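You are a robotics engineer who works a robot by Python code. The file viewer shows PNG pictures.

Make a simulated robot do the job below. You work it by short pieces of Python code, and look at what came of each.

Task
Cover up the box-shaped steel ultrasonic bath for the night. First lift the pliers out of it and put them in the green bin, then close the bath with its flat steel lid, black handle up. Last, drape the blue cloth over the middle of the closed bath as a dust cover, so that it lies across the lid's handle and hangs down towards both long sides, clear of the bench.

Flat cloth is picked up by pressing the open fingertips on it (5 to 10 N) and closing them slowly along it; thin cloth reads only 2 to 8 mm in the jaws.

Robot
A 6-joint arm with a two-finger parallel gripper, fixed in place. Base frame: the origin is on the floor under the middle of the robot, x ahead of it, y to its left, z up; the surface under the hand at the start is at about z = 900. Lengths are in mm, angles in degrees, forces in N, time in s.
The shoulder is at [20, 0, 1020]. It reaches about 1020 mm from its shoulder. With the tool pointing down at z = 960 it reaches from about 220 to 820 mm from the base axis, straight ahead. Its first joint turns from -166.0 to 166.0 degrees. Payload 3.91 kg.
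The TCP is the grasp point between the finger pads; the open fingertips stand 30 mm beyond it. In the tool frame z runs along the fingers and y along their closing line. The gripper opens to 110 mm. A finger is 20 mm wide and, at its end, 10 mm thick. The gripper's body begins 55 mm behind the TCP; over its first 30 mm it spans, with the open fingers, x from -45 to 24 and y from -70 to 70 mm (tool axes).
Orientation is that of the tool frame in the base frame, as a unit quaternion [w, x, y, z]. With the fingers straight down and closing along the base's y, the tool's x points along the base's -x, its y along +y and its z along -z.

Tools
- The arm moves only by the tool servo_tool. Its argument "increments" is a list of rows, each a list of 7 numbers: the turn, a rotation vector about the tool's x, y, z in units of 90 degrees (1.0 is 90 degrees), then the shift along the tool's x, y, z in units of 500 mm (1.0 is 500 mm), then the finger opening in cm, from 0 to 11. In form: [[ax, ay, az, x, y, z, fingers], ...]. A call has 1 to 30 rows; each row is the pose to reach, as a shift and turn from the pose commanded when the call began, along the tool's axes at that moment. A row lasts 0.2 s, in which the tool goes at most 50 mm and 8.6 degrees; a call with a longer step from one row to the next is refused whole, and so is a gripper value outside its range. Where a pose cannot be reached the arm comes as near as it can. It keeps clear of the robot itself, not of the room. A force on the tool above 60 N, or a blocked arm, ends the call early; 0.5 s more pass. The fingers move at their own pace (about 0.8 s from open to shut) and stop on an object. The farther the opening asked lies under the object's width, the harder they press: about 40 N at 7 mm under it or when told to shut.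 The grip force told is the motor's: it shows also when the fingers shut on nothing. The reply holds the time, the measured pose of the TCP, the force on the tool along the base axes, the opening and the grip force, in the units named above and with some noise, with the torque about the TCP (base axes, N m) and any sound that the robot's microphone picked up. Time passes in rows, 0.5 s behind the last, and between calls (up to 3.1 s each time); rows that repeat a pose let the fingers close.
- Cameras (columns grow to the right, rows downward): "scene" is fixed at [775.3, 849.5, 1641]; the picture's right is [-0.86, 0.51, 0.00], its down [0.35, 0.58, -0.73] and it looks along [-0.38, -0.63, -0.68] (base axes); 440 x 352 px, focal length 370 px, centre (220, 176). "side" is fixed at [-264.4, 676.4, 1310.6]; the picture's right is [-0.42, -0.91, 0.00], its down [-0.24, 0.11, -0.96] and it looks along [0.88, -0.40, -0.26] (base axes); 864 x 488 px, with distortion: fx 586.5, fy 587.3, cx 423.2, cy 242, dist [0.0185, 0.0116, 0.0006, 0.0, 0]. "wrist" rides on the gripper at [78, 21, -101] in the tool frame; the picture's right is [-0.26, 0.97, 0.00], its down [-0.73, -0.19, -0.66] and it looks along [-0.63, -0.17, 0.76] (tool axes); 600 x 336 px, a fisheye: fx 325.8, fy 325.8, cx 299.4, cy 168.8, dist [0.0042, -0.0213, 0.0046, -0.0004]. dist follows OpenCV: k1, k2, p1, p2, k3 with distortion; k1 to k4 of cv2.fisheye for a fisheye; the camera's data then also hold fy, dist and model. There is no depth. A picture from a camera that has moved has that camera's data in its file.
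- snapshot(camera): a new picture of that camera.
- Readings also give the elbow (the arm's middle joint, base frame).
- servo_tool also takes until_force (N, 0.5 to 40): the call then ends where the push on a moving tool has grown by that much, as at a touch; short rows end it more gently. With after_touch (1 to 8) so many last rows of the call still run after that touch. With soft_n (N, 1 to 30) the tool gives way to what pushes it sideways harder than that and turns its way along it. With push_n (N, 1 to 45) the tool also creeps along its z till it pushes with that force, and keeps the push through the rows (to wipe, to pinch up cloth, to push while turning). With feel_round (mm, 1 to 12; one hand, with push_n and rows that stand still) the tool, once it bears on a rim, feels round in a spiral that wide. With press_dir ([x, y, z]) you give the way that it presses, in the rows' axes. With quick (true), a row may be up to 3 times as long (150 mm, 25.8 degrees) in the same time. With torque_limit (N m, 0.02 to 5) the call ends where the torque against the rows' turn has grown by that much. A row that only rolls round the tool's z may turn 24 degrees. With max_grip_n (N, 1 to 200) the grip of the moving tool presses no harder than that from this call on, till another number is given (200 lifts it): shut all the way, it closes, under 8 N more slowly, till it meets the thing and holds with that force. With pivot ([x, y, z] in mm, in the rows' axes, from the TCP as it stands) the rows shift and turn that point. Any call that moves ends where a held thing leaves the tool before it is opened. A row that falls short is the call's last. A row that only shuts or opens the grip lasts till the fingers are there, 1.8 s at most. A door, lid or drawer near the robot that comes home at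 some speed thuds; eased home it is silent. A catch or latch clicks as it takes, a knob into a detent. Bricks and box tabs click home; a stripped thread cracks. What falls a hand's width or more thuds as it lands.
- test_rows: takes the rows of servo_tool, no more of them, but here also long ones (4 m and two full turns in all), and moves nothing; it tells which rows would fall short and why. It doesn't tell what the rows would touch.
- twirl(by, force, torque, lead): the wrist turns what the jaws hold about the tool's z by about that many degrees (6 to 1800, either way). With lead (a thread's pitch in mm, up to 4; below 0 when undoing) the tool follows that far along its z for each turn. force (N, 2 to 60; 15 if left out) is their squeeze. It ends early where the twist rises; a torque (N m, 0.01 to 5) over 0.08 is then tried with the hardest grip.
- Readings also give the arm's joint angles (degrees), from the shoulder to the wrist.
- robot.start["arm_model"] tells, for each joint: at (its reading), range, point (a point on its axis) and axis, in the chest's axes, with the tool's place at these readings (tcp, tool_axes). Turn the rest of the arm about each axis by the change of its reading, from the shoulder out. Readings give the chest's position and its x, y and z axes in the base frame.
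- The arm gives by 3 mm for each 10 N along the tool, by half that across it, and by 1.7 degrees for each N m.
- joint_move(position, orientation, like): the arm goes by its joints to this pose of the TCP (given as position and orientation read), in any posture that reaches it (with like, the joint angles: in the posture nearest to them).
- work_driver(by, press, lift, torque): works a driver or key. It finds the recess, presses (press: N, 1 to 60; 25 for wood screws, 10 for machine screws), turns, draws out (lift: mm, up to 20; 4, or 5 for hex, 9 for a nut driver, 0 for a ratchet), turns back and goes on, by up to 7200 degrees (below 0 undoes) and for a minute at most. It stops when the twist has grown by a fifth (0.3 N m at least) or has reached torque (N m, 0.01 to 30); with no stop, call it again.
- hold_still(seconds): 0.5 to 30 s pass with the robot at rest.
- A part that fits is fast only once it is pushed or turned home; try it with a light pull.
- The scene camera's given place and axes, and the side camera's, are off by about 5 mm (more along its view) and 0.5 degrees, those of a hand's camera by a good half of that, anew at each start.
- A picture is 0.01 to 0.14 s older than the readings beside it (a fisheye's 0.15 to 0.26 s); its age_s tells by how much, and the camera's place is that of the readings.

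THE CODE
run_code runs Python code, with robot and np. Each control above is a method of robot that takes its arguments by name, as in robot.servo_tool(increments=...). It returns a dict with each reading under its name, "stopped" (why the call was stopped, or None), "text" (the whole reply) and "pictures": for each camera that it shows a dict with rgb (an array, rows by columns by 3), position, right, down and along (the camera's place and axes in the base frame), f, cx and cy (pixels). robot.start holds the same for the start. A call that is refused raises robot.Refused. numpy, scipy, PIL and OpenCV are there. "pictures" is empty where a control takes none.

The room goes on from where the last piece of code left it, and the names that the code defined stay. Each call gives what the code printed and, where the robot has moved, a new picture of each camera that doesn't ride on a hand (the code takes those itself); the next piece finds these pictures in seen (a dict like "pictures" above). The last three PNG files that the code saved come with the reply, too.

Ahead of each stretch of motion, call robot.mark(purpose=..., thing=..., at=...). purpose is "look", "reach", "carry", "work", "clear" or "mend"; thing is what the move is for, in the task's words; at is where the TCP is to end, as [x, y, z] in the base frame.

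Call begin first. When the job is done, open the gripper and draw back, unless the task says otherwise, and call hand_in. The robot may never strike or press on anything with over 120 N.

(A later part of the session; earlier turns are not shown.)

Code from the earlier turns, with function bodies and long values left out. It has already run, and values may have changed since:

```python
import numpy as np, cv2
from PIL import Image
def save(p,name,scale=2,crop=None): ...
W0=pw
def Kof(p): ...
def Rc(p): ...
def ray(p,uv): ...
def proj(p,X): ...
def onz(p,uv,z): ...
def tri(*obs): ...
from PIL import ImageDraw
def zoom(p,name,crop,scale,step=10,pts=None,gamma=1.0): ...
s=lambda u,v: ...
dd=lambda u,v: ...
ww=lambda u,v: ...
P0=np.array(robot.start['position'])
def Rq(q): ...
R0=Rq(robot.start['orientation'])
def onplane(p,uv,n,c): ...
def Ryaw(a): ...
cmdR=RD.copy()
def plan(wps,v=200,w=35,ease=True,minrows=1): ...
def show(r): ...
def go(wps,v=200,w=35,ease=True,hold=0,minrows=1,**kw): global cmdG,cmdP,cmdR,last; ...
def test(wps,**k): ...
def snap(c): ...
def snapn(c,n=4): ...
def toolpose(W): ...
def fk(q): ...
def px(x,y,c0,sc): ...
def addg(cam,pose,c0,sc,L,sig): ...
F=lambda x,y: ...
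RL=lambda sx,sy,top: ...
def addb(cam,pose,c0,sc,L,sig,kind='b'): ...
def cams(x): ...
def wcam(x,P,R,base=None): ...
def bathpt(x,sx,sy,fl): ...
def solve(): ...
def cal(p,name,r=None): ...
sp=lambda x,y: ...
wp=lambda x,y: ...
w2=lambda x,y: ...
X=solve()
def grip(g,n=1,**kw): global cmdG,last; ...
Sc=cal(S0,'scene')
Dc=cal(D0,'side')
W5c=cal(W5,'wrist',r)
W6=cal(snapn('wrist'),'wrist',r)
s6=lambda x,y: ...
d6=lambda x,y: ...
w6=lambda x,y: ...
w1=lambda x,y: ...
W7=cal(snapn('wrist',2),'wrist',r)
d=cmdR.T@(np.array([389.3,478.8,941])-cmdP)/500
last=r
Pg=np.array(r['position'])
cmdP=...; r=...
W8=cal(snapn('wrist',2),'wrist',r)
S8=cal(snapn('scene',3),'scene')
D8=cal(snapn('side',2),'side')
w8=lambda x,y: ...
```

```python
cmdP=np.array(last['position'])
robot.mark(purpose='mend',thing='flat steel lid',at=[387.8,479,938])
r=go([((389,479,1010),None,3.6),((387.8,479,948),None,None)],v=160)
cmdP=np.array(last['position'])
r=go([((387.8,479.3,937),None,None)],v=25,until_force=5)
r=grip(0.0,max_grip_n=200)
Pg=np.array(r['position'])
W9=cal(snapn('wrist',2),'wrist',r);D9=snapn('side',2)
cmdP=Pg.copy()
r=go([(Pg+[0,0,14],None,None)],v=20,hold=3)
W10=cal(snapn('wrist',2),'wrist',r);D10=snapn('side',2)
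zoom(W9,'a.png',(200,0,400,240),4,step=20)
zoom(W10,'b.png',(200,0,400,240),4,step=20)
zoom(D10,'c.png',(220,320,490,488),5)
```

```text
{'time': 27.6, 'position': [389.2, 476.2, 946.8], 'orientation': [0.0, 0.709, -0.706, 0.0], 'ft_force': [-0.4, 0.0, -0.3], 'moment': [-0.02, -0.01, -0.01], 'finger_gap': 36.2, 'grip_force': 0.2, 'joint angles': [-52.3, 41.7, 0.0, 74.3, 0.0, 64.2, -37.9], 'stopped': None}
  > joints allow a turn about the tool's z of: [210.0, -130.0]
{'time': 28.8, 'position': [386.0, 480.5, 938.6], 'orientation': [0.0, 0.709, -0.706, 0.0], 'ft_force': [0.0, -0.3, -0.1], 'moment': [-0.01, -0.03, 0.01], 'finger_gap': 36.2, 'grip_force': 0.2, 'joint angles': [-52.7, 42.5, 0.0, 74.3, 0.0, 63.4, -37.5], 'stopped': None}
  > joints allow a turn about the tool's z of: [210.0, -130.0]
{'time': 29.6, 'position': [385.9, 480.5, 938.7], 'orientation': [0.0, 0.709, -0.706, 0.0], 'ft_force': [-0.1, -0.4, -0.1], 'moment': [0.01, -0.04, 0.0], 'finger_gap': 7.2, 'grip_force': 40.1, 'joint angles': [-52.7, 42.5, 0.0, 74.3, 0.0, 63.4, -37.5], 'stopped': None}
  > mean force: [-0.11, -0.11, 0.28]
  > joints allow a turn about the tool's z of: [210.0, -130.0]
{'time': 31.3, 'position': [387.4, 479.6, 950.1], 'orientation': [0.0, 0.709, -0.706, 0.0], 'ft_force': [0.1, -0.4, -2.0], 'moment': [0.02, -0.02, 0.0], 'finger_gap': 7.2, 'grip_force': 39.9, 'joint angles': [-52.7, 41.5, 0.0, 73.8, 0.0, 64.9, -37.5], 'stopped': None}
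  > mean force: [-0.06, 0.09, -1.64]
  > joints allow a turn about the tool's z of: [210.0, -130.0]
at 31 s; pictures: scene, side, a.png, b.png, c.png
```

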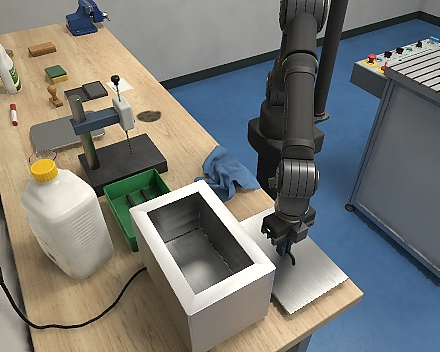

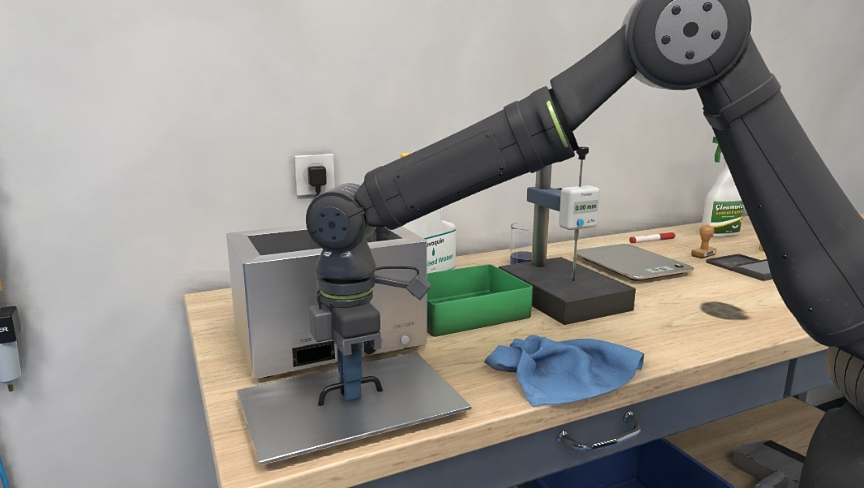

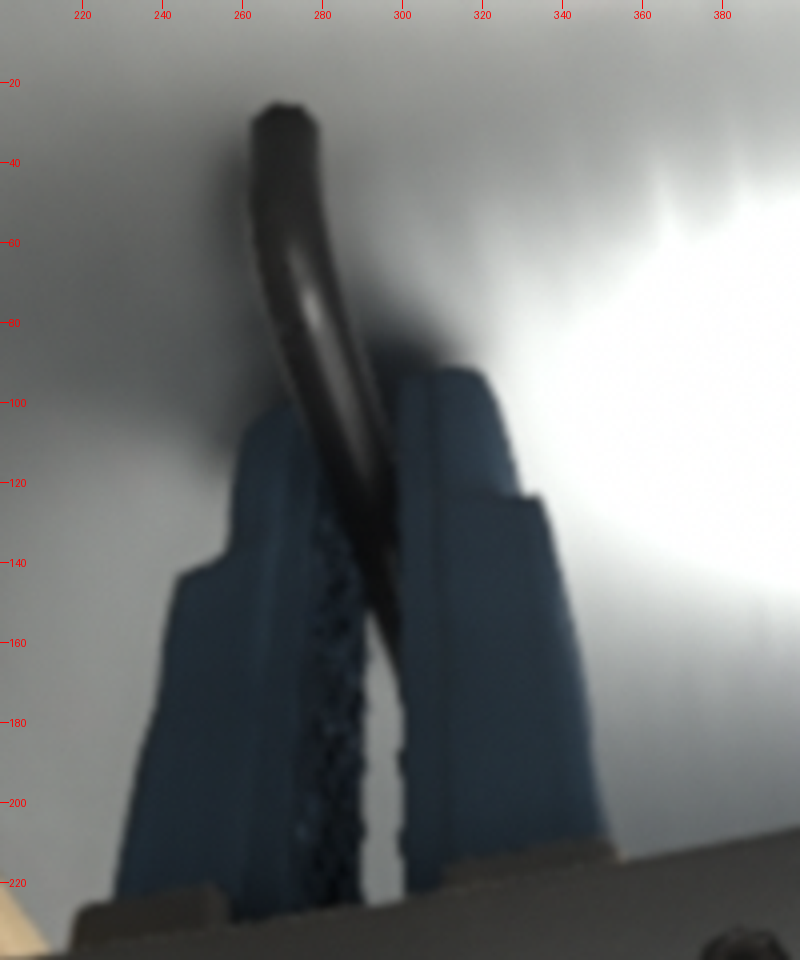

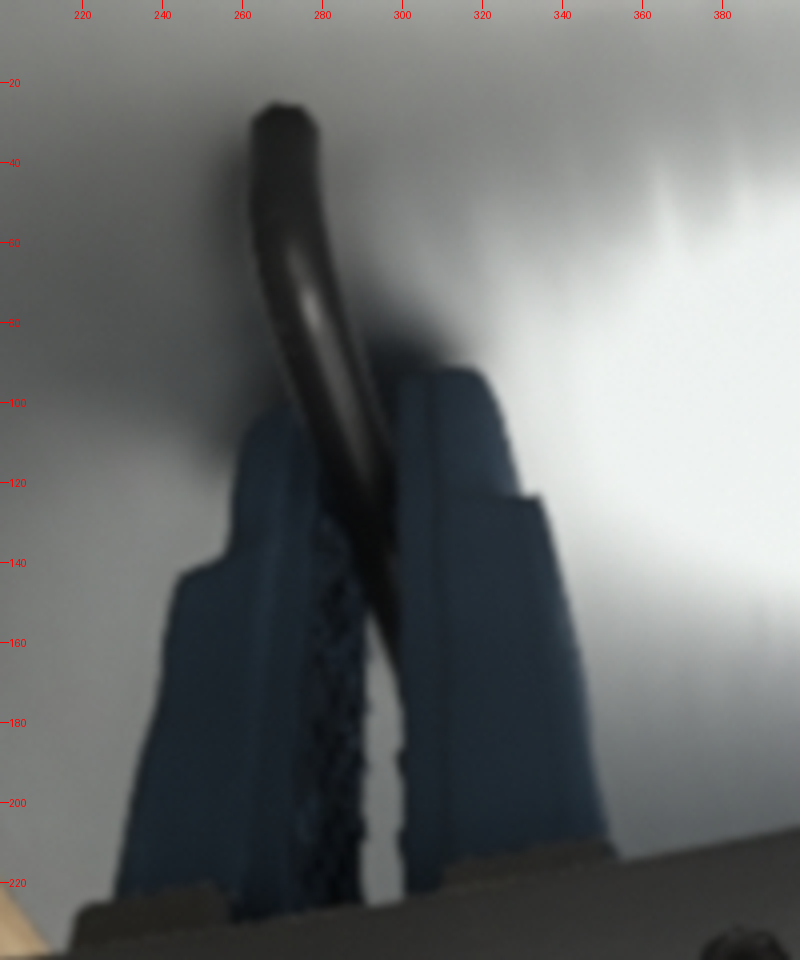

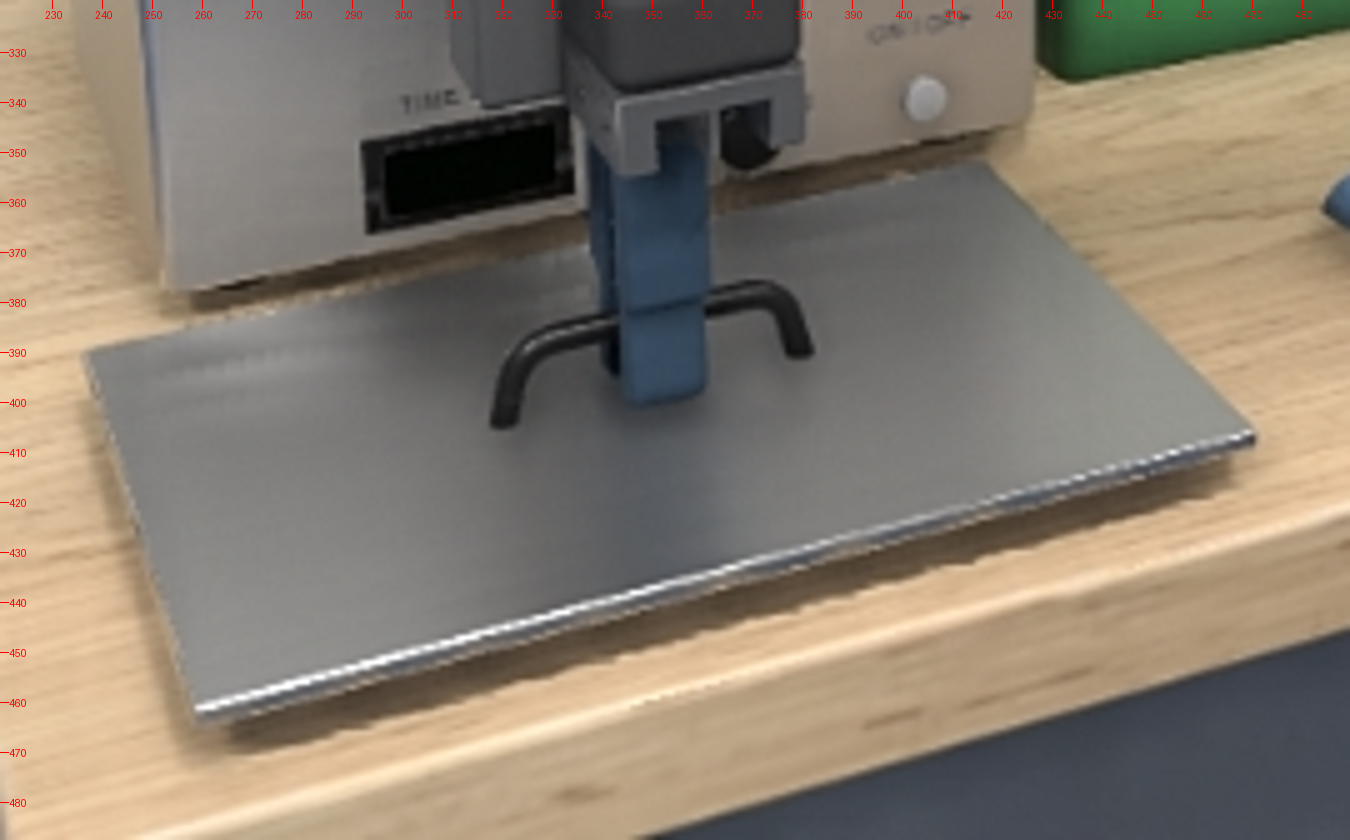

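```python
cmdP=np.array(last['position'])
robot.mark(purpose='carry',thing='flat steel lid',at=[591,451,1118])
r=go([((385,478,1000),None,None),((392,476,1108),None,None),((445,468,1146),None,None),((570,453,1143),None,None),((591,451,1129),None,None)],v=105)
W11=cal(snapn('wrist',2),'wrist',r);S11=cal(snapn('scene',3),'scene');D11=cal(snapn('side',2),'side')
zoom(W11,'a.png',(0,0,600,336),2,step=50)
zoom(S11,'b.png',(120,165,290,330),7)
zoom(D11,'c.png',(220,170,440,290),6)
```

```text
{'time': 35.6, 'position': [588.7, 452.6, 1131.8], 'orientation': [0.0, 0.709, -0.706, 0.0], 'ft_force': [-0.3, 0.5, -2.1], 'moment': [0.01, 0.02, -0.01], 'finger_gap': 7.2, 'grip_force': 39.9, 'joint angles': [-38.5, 55.8, 0.0, 21.7, -0.1, 102.5, -51.7], 'stopped': None}
  > joints allow a turn about the tool's z of: [220.0, -120.0]
at 36 s; pictures: scene, side, a.png, b.png, c.png
```

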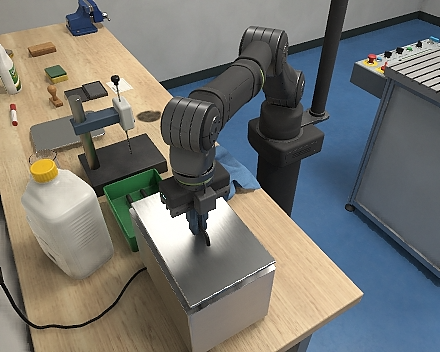

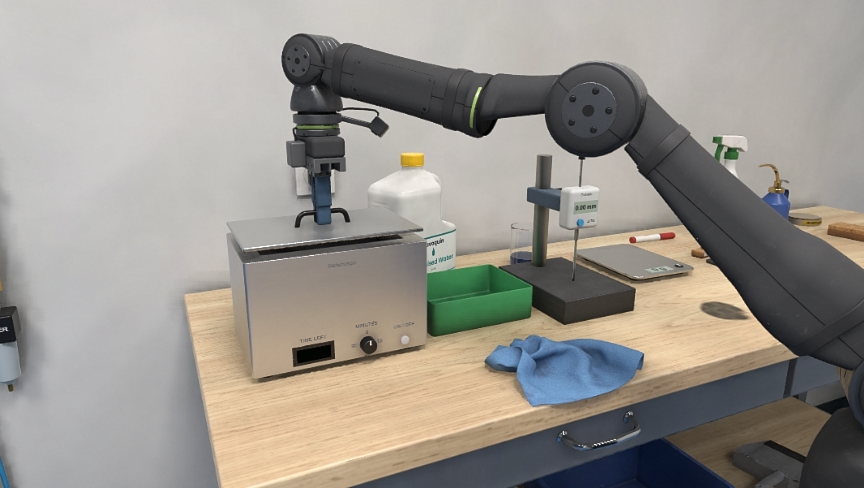

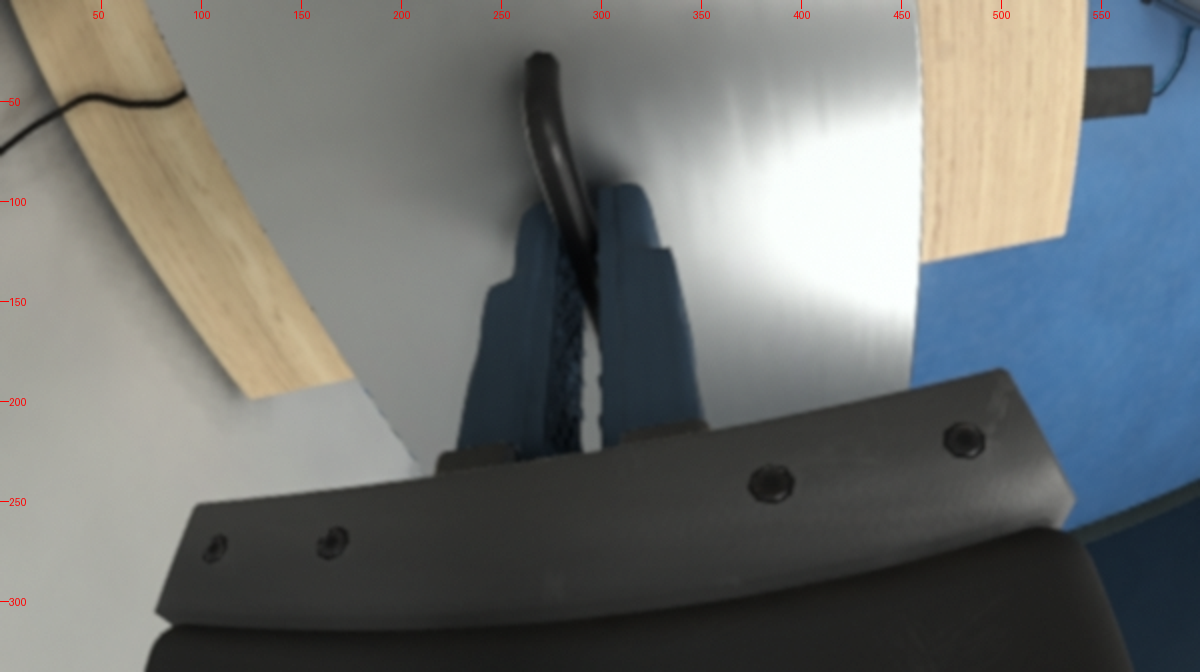

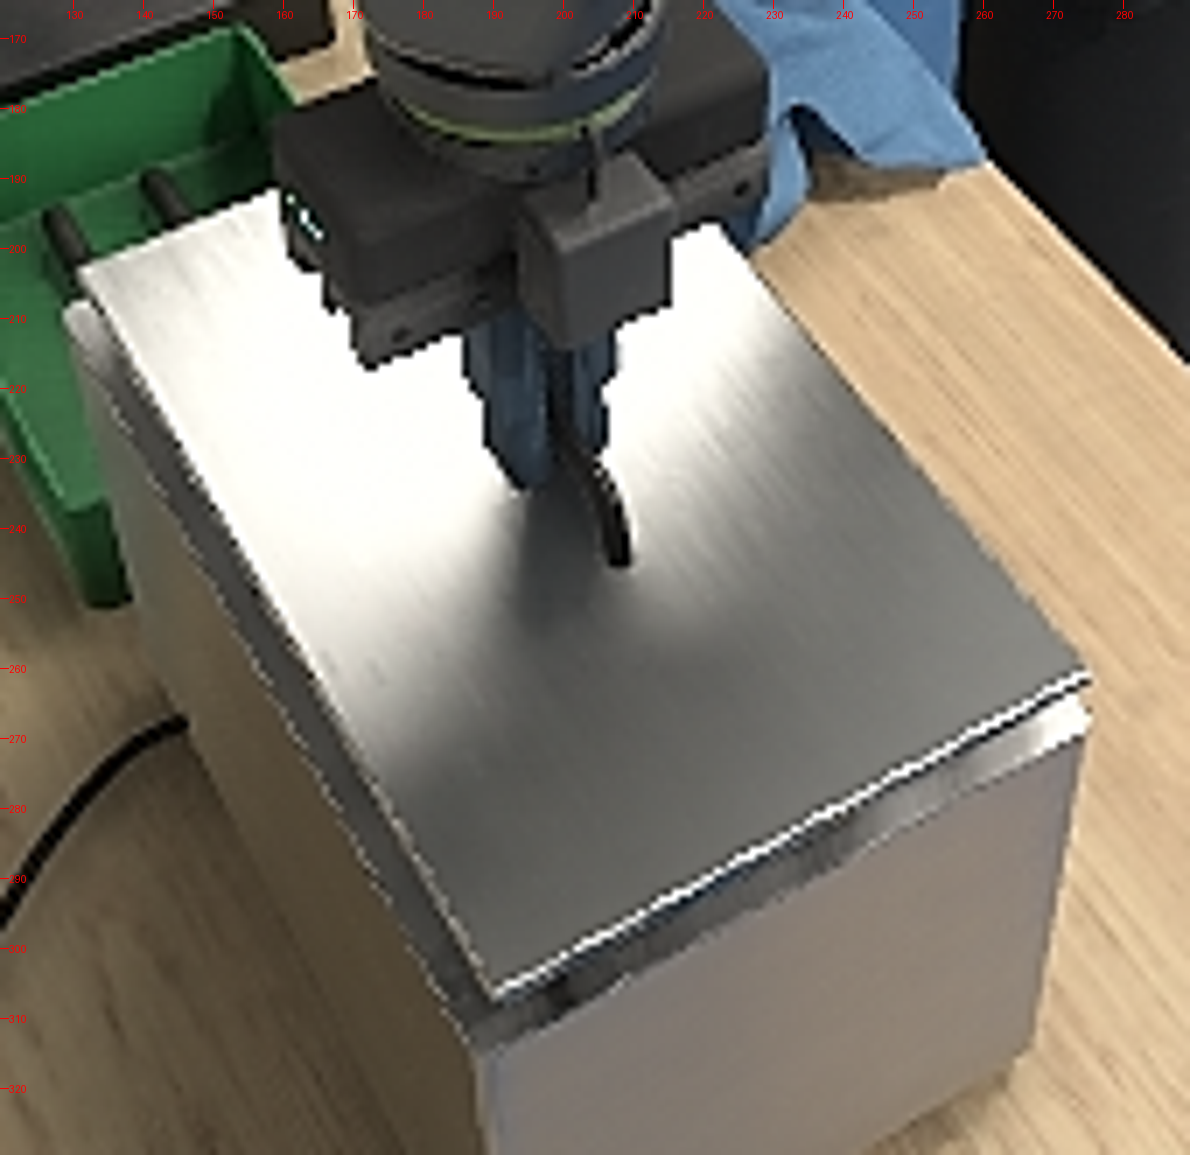

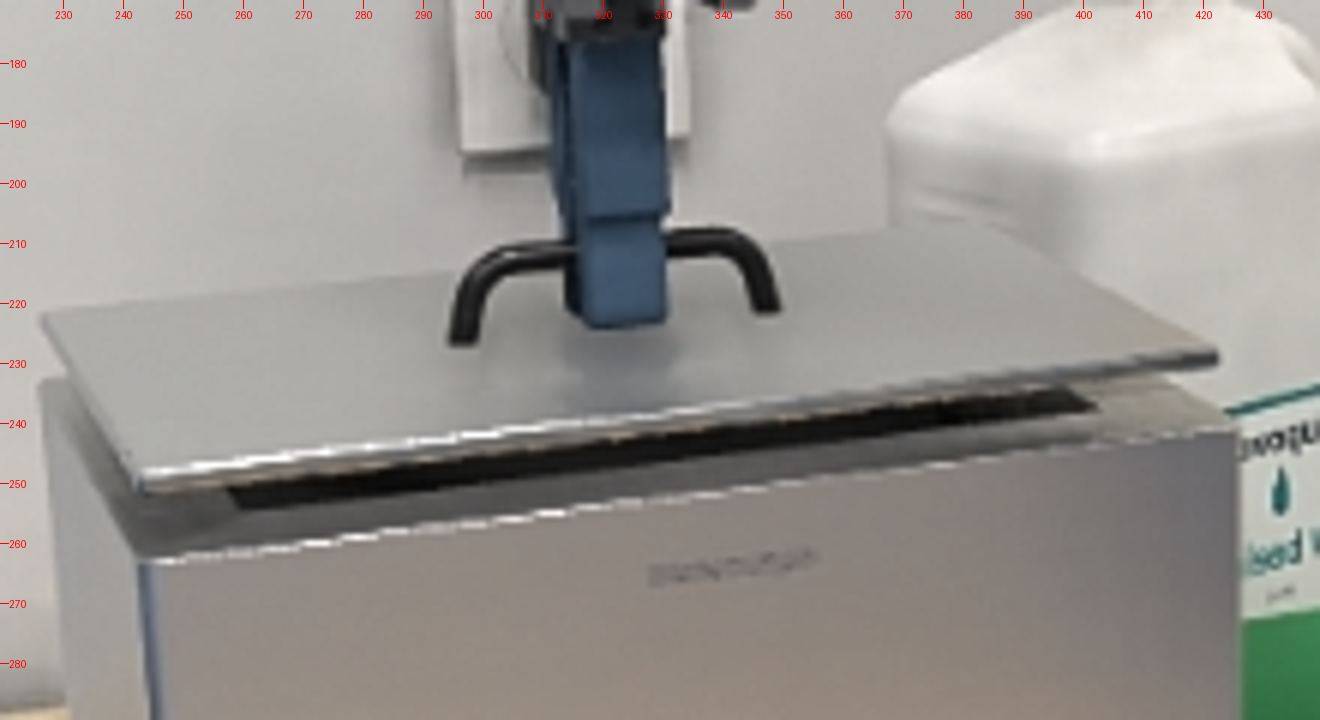

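```python
s11=lambda x,y:(S11,px(x,y,(120,165),7));d11=lambda x,y:(D11,px(x,y,(220,170),6))
cs=[tri(s11(494,997),d11(39,316))[0],tri(s11(1090,673),d11(138,471))[0],onz(*s11(77,268),1098.5),onz(*d11(1220,351),1098.5)]
print(np.array(cs),np.mean(cs,0))
cmdP=np.array(last['position'])
r=go([((590.3,451,1122),None,None),((590.3,451,1111),None,None)],v=15,until_force=4)
S12=cal(snapn('scene',3),'scene');D12=cal(snapn('side',2),'side')
zoom(S12,'b.png',(120,165,290,330),7)
zoom(D12,'c.png',(220,170,440,290),6)
```

```text
[[ 671.2   581.9  1098.6 ]
 [ 506.2   581.2  1099.5 ]
 [ 671.57  321.52 1098.5 ]
 [ 506.16  321.23 1098.5 ]] [ 588.78  451.46 1098.78]
{'time': 37.6, 'position': [590.8, 451.2, 1118.3], 'orientation': [0.0, 0.709, -0.706, 0.0], 'ft_force': [1.3, -0.4, -0.1], 'moment': [-0.02, -0.01, -0.03], 'finger_gap': 7.2, 'grip_force': 40.0, 'joint angles': [-38.3, 55.5, 0.0, 24.3, -0.1, 100.2, -51.9], 'stopped': "stopped in row 8: the force on the tool changed by as much as was asked; the commanded pose now lies on the row's line, as far along as the tool got"}
  > joints allow a turn about the tool's z of: [220.0, -120.0]
  > stopped in row 8: the force on the tool changed by as much as was asked; the commanded pose now lies on the row's line, as far along as the tool got
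at 38 s; pictures: scene, side, b.png, c.png
```

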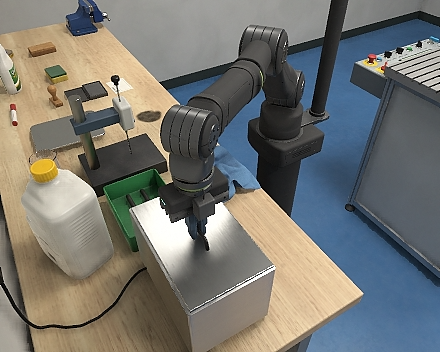

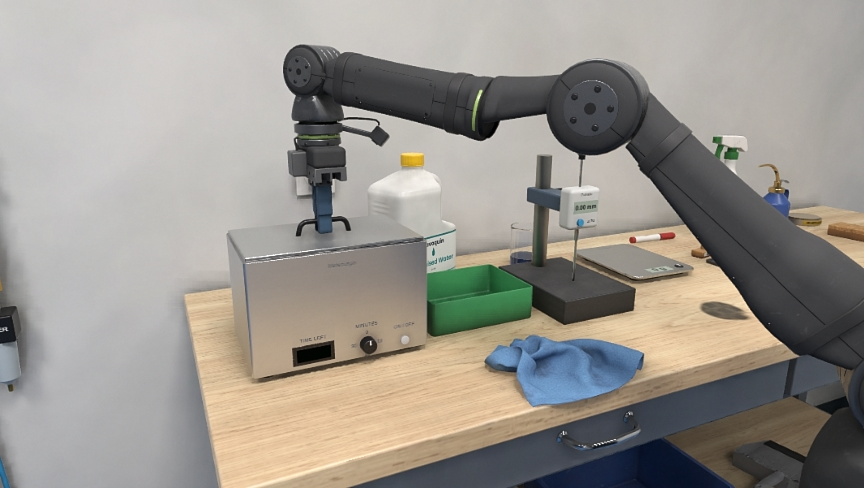

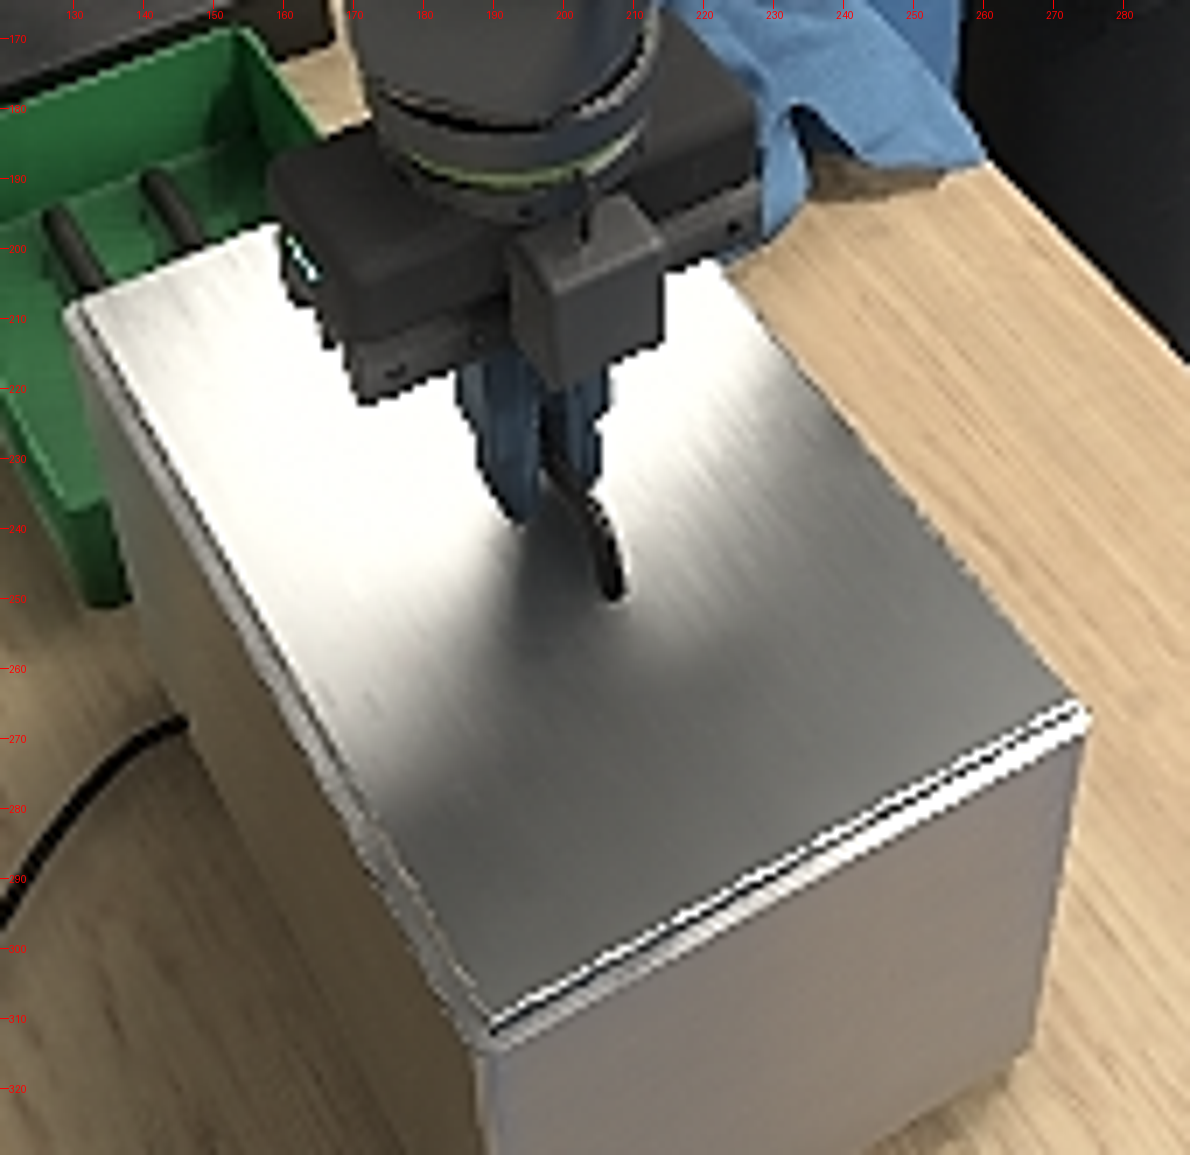

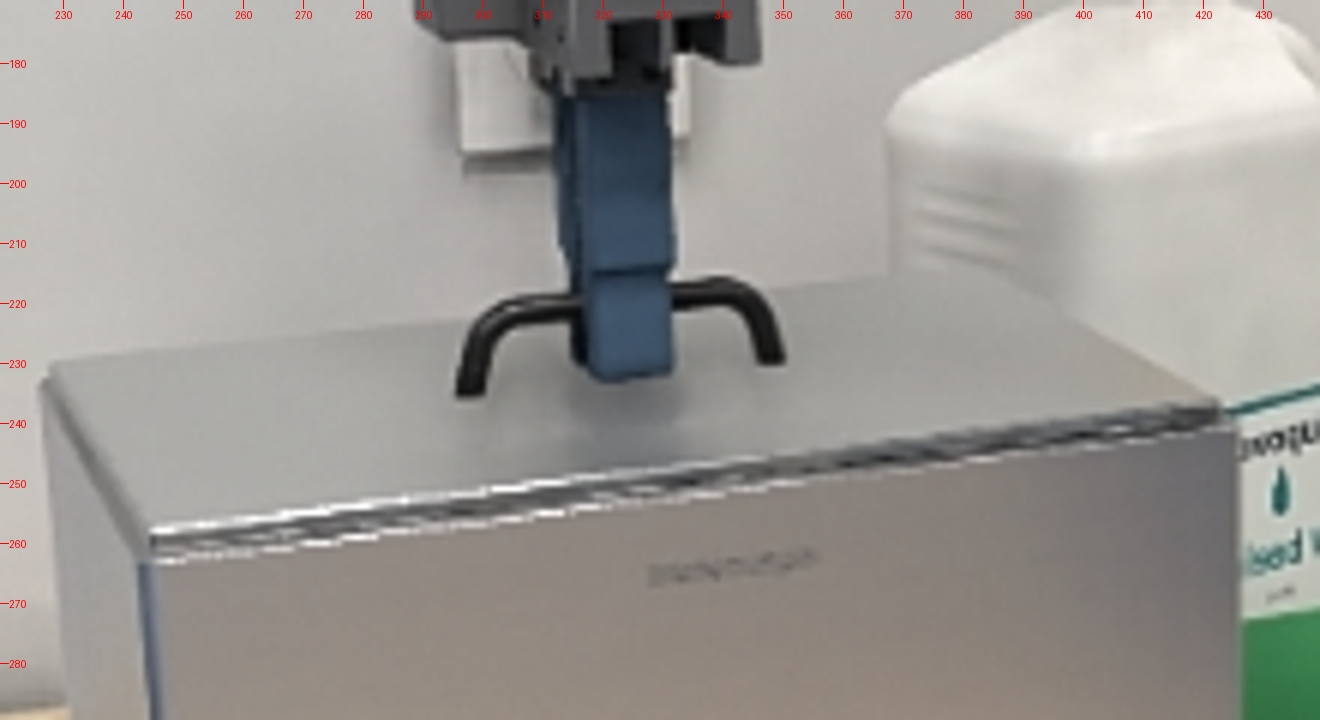

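```python
W0c=wcam(X,P0,R0,W0)
def topview(p,z,xr=(260,500),yr=(20,310),sc=2.4):
    xs=np.arange(xr[1],xr[0],-1/sc);ys=np.arange(yr[1],yr[0],-1/sc)
    G=np.stack(np.meshgrid(xs,ys,indexing='ij'),-1);P=np.c_[G.reshape(-1,2),np.full(G.shape[0]*G.shape[1],z)]
    uv=proj(p,P).reshape(G.shape).astype(np.float32)
    im=Image.fromarray(cv2.remap(p['rgb'],uv[...,0],uv[...,1],cv2.INTER_CUBIC));d=ImageDraw.Draw(im)
    for x in range((xr[0]//20+1)*20,xr[1],20): d.text((0,(xr[1]-x)*sc-5),'-%d'%x,fill='red')
    for y in range((yr[0]//20+1)*20,yr[1],20): d.text(((yr[1]-y)*sc-8,8),str(y),fill='red');d.line([(yr[1]-y)*sc,0,(yr[1]-y)*sc,7],fill='red')
    return np.array(im)
T=[topview(p,912) for p in (W0c,W6,S8,D8)]
Image.fromarray(np.vstack([np.hstack(T[:2]),np.hstack(T[2:])])).save('a.png')
zoom(W6,'b.png',(270,0,480,105),6.5)
zoom(W0c,'c.png',(275,0,425,55),9)
sb=lambda x,y:(Sc,px(x,y,(180,135),12));db=lambda x,y:(Dc,px(x,y,(470,320),7))
print('A',tri(sb(972,632),db(444,608),w6(1068,148)))
print('B top',tri(sb(452,124),db(1217,233)),'B low',onz(*db(1196,349),903))
print('arch',tri(sb(650,538),db(362,205)))
print('C',tri(w6(648,103),(W0c,ww(756,84)[1]),(W5c,px(994,91,(0,0),2))))
print('left',tri(sb(525,818),db(101,291)))
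print('bench edge',onz(*w6(1068,200),901),onz(*w6(1058,400),901))
```

```text
A (array([293.6, 261.4, 902. ]), [0.9, 0.7, 0.6])
B top (array([315.7,  53.7, 925.2]), [0.2, 0.2]) B low [309.93  62.49 903.  ]
arch (array([367.4, 232.2, 944.9]), [0.2, 0.2])
C (array([468.7, 206.1, 899.5]), [0.8, 0.5, 1.0])
left (array([418.9, 262.2, 908. ]), [0.4, 0.4])
bench edge [292.31 289.27 901.  ] [290.19 418.22 901.  ]
at 38 s; pictures: a.png, b.png, c.png
```

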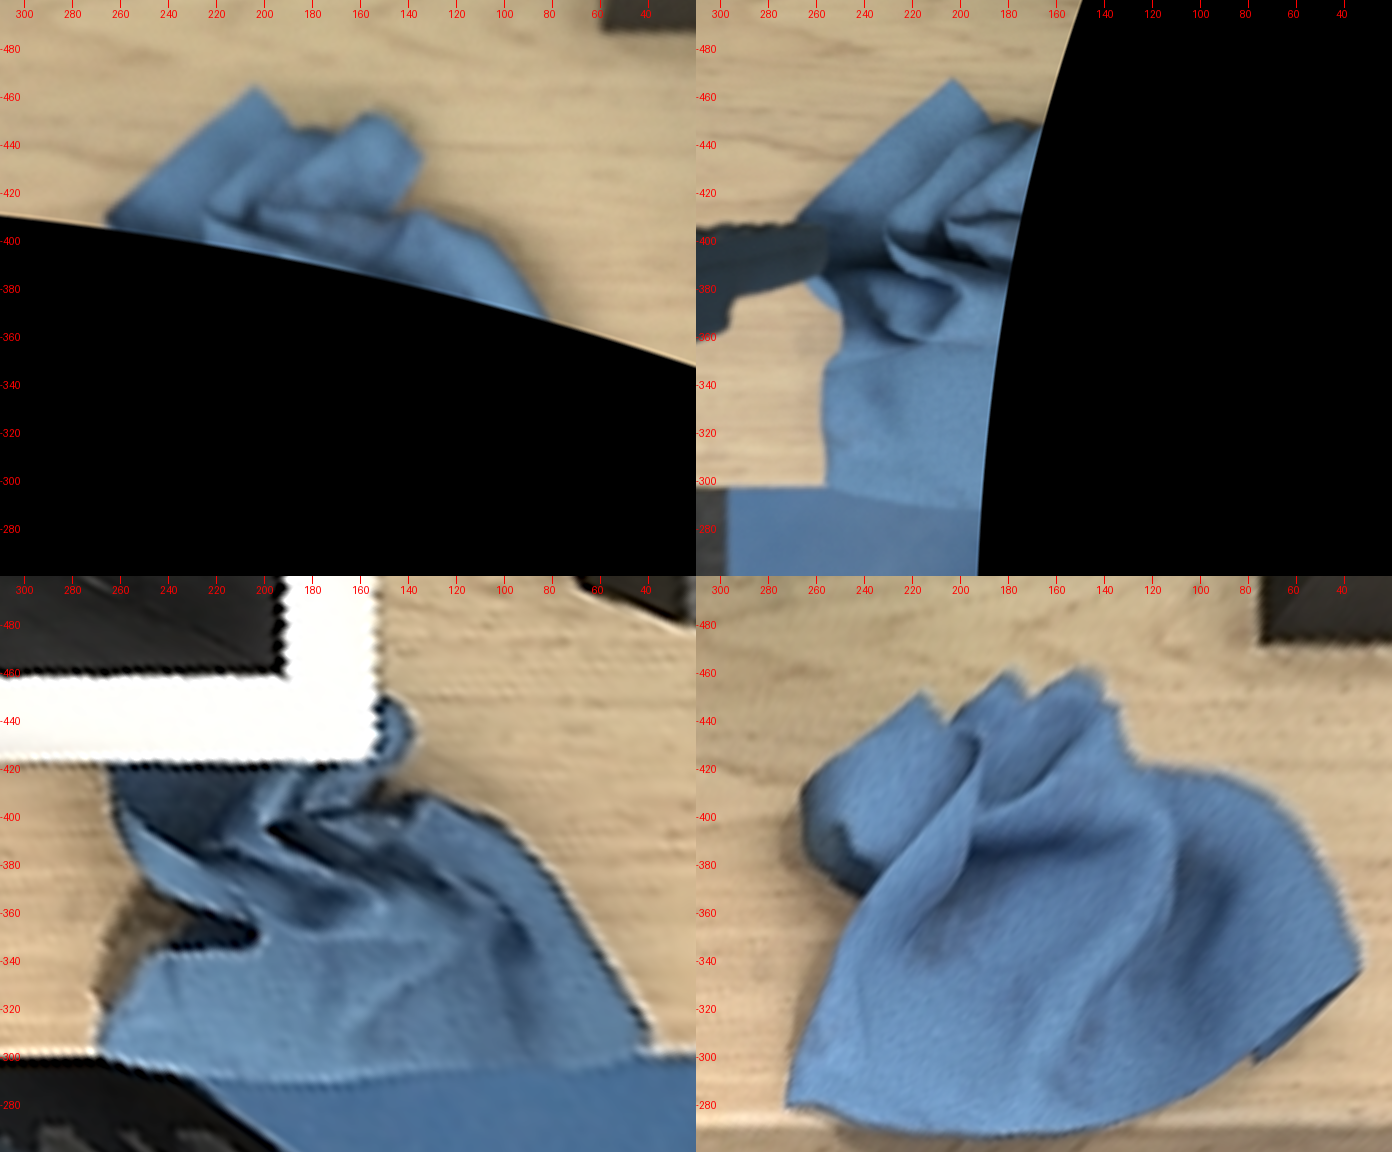

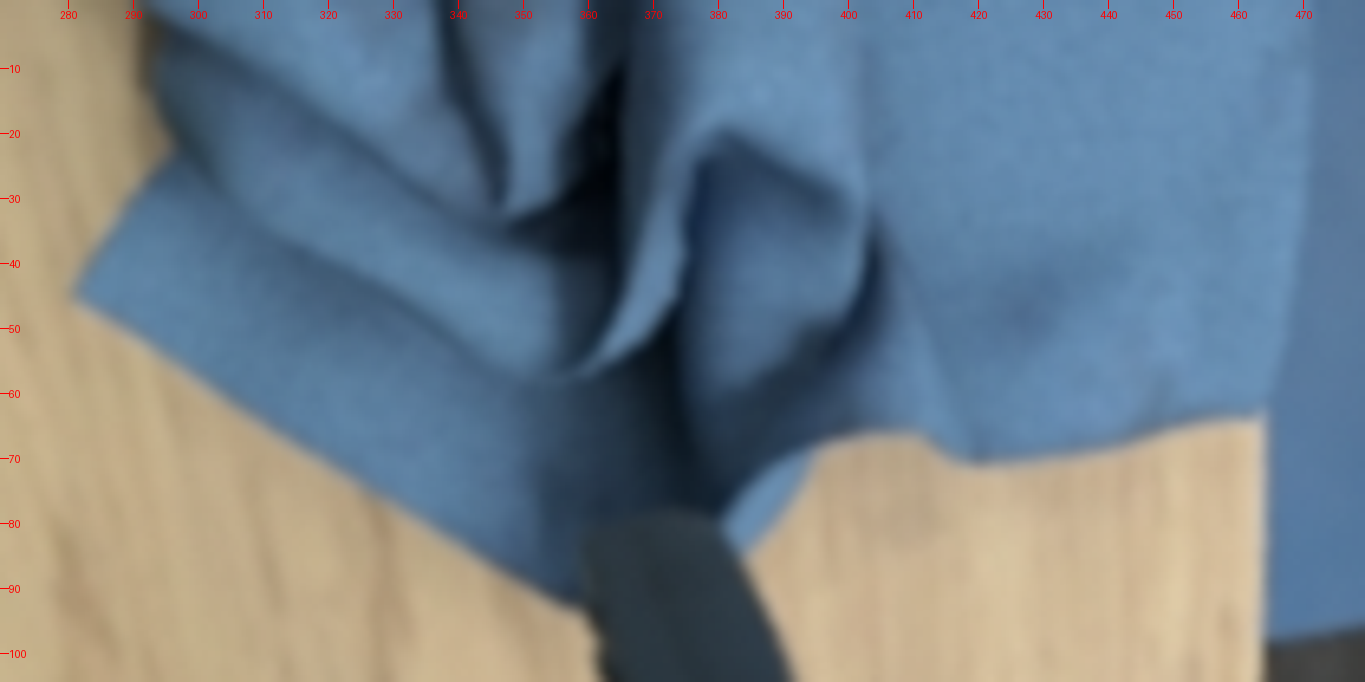

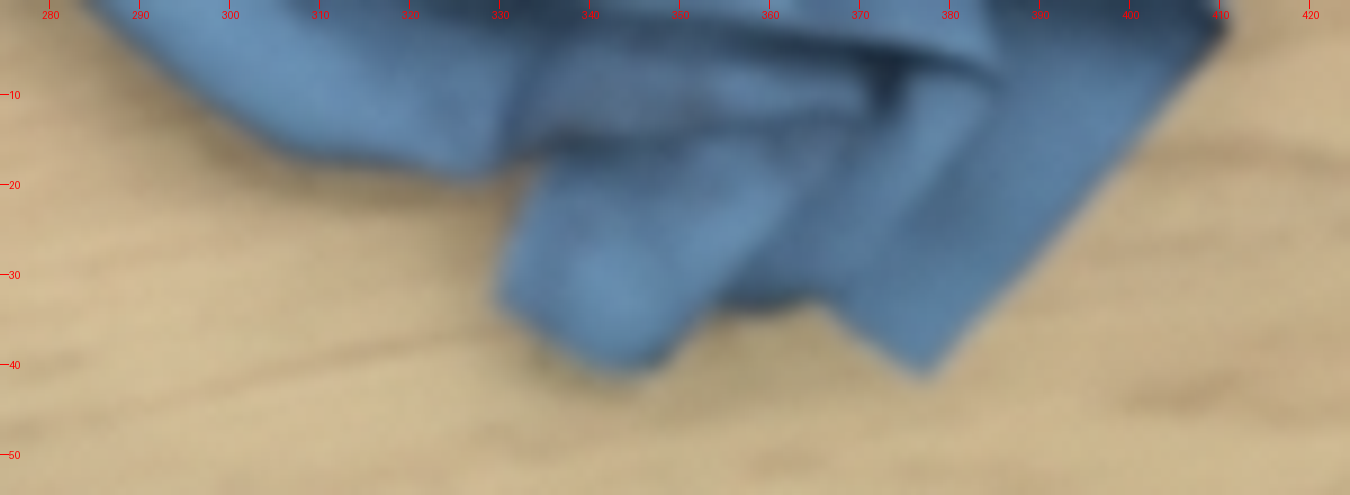

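```python
robot.mark(purpose='clear',thing='flat steel lid',at=[570,435,1156])
grip(4.8)
cmdP=np.array(last['position'])
robot.mark(purpose='reach',thing='blue cloth',at=[326,223,933])
wps=[((586,447,1152),None,None),((530,405,1166),Ryaw(85),None),((400,295,1120),Ryaw(58),None),((330,226,1030),Ryaw(41),None),((326,223,985),Ryaw(40),None)]
test(wps,v=170)
r=go(wps,v=170)
W13=cal(snapn('wrist',3),'wrist',r)
Rr=Ryaw(40);fp=[np.array([326,223,903])+Rr@[x,y,0] for x in(-10,10) for y in(-34,-24,24,34)]
zoom(W13,'a.png',(0,0,600,336),2.3,step=50,pts=fp)
```

```text
{'time': 38.5, 'position': [590.8, 451.2, 1118.3], 'orientation': [0.0, 0.709, -0.706, 0.0], 'ft_force': [0.2, 1.1, -0.5], 'moment': [0.01, 0.03, 0.0], 'finger_gap': 47.8, 'grip_force': 0.0, 'joint angles': [-38.3, 55.5, 0.0, 24.3, -0.1, 100.2, -51.9], 'stopped': None}
  > mean force: [0.0, 0.08, -0.09]
  > joints allow a turn about the tool's z of: [220.0, -120.0]
15 every row is in reach
{'time': 41.9, 'position': [327.3, 221.8, 983.1], 'orientation': [0.001, -0.344, 0.939, 0.002], 'ft_force': [0.0, 0.2, 0.4], 'moment': [0.06, -0.01, 0.02], 'finger_gap': 47.8, 'grip_force': 0.0, 'joint angles': [-35.8, 12.8, 0.0, 111.0, 0.2, 56.1, -4.6], 'stopped': None}
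  > joints allow a turn about the tool's z of: [170.0, -160.0]
at 42 s; pictures: scene, side, a.png
```

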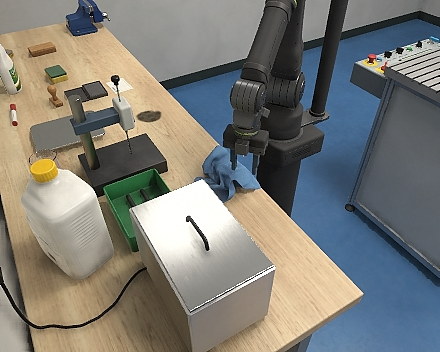

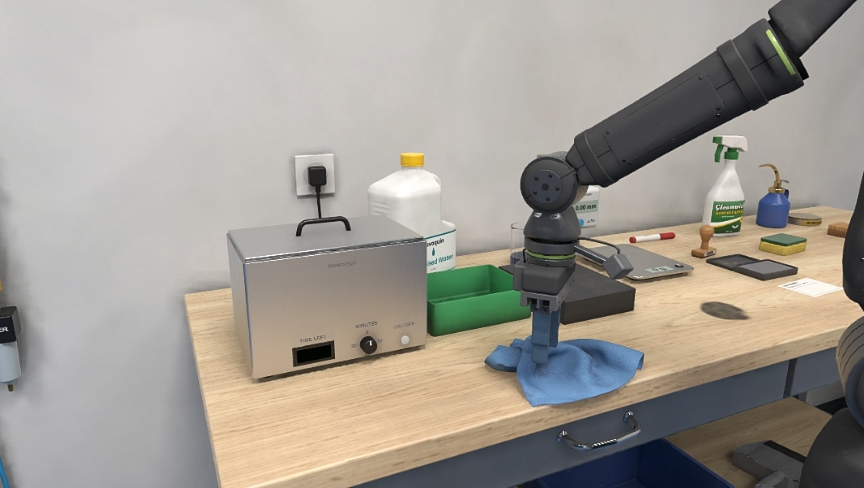

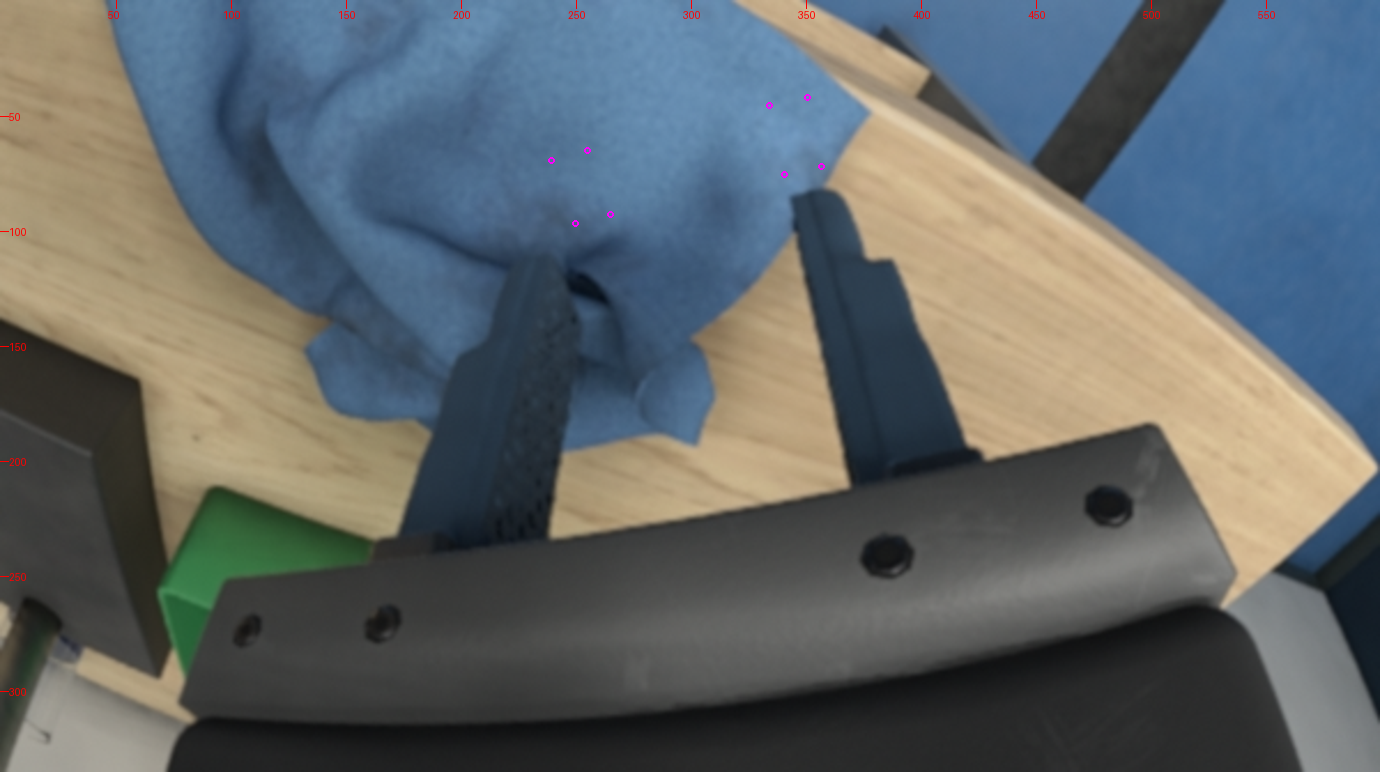

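```python
cmdP=np.array(last['position'])
r=go([((326,222,945),None,None)],v=70)
cmdP=np.array(last['position'])
r=go([((326,222,926),None,None)],v=18,until_force=5)
rows=[[0,0,0,0,0,0,4.8]]*2+[[0,0,0,0,0,0,float(g)] for g in (4.4,4.0,3.6,3.2,2.8,2.4,2.0,1.6,1.25,0,0,0)]
r=robot.servo_tool(increments=rows,push_n=7);show(r);last=r;cmdG=0.0;cmdP=np.array(r['position'])
W14=snapn('wrist',2);D14=snapn('side',2)
zoom(W14,'a.png',(0,0,600,336),2.3,step=50)
zoom(D14,'c.png',(470,320,660,420),7)
```

```text
{'time': 43.1, 'position': [325.5, 222.5, 945.3], 'orientation': [0.001, -0.344, 0.939, 0.001], 'ft_force': [0.5, -0.4, 0.4], 'moment': [-0.01, -0.01, 0.02], 'finger_gap': 47.8, 'grip_force': 0.0, 'joint angles': [-35.9, 16.5, 0.0, 113.6, 0.2, 49.8, -4.6], 'stopped': None}
  > joints allow a turn about the tool's z of: [170.0, -160.0]
{'time': 44.9, 'position': [326.8, 223.1, 931.3], 'orientation': [0.001, -0.344, 0.939, 0.002], 'ft_force': [0.7, 0.2, 1.4], 'moment': [0.02, 0.01, 0.01], 'finger_gap': 47.8, 'grip_force': 0.1, 'joint angles': [-35.9, 18.2, 0.0, 114.1, 0.3, 47.5, -4.6], 'stopped': "stopped in row 7: the force on the tool changed by as much as was asked; the commanded pose now lies on the row's line, as far along as the tool got"}
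  > joints allow a turn about the tool's z of: [170.0, -160.0]
  > stopped in row 7: the force on the tool changed by as much as was asked; the commanded pose now lies on the row's line, as far along as the tool got
{'time': 53.8, 'position': [325.6, 223.6, 931.5], 'orientation': [0.001, -0.345, 0.939, 0.001], 'ft_force': [0.2, -0.4, 9.0], 'moment': [0.02, 0.09, 0.03], 'finger_gap': 2.2, 'grip_force': 40.3, 'joint angles': [-36.1, 18.3, 0.0, 114.1, 0.2, 47.4, -4.5], 'stopped': None}
  > mean force: [-0.8, -0.35, 6.77]
  > joints allow a turn about the tool's z of: [170.0, -160.0]
at 54 s; pictures: scene, side, a.png, c.png
```

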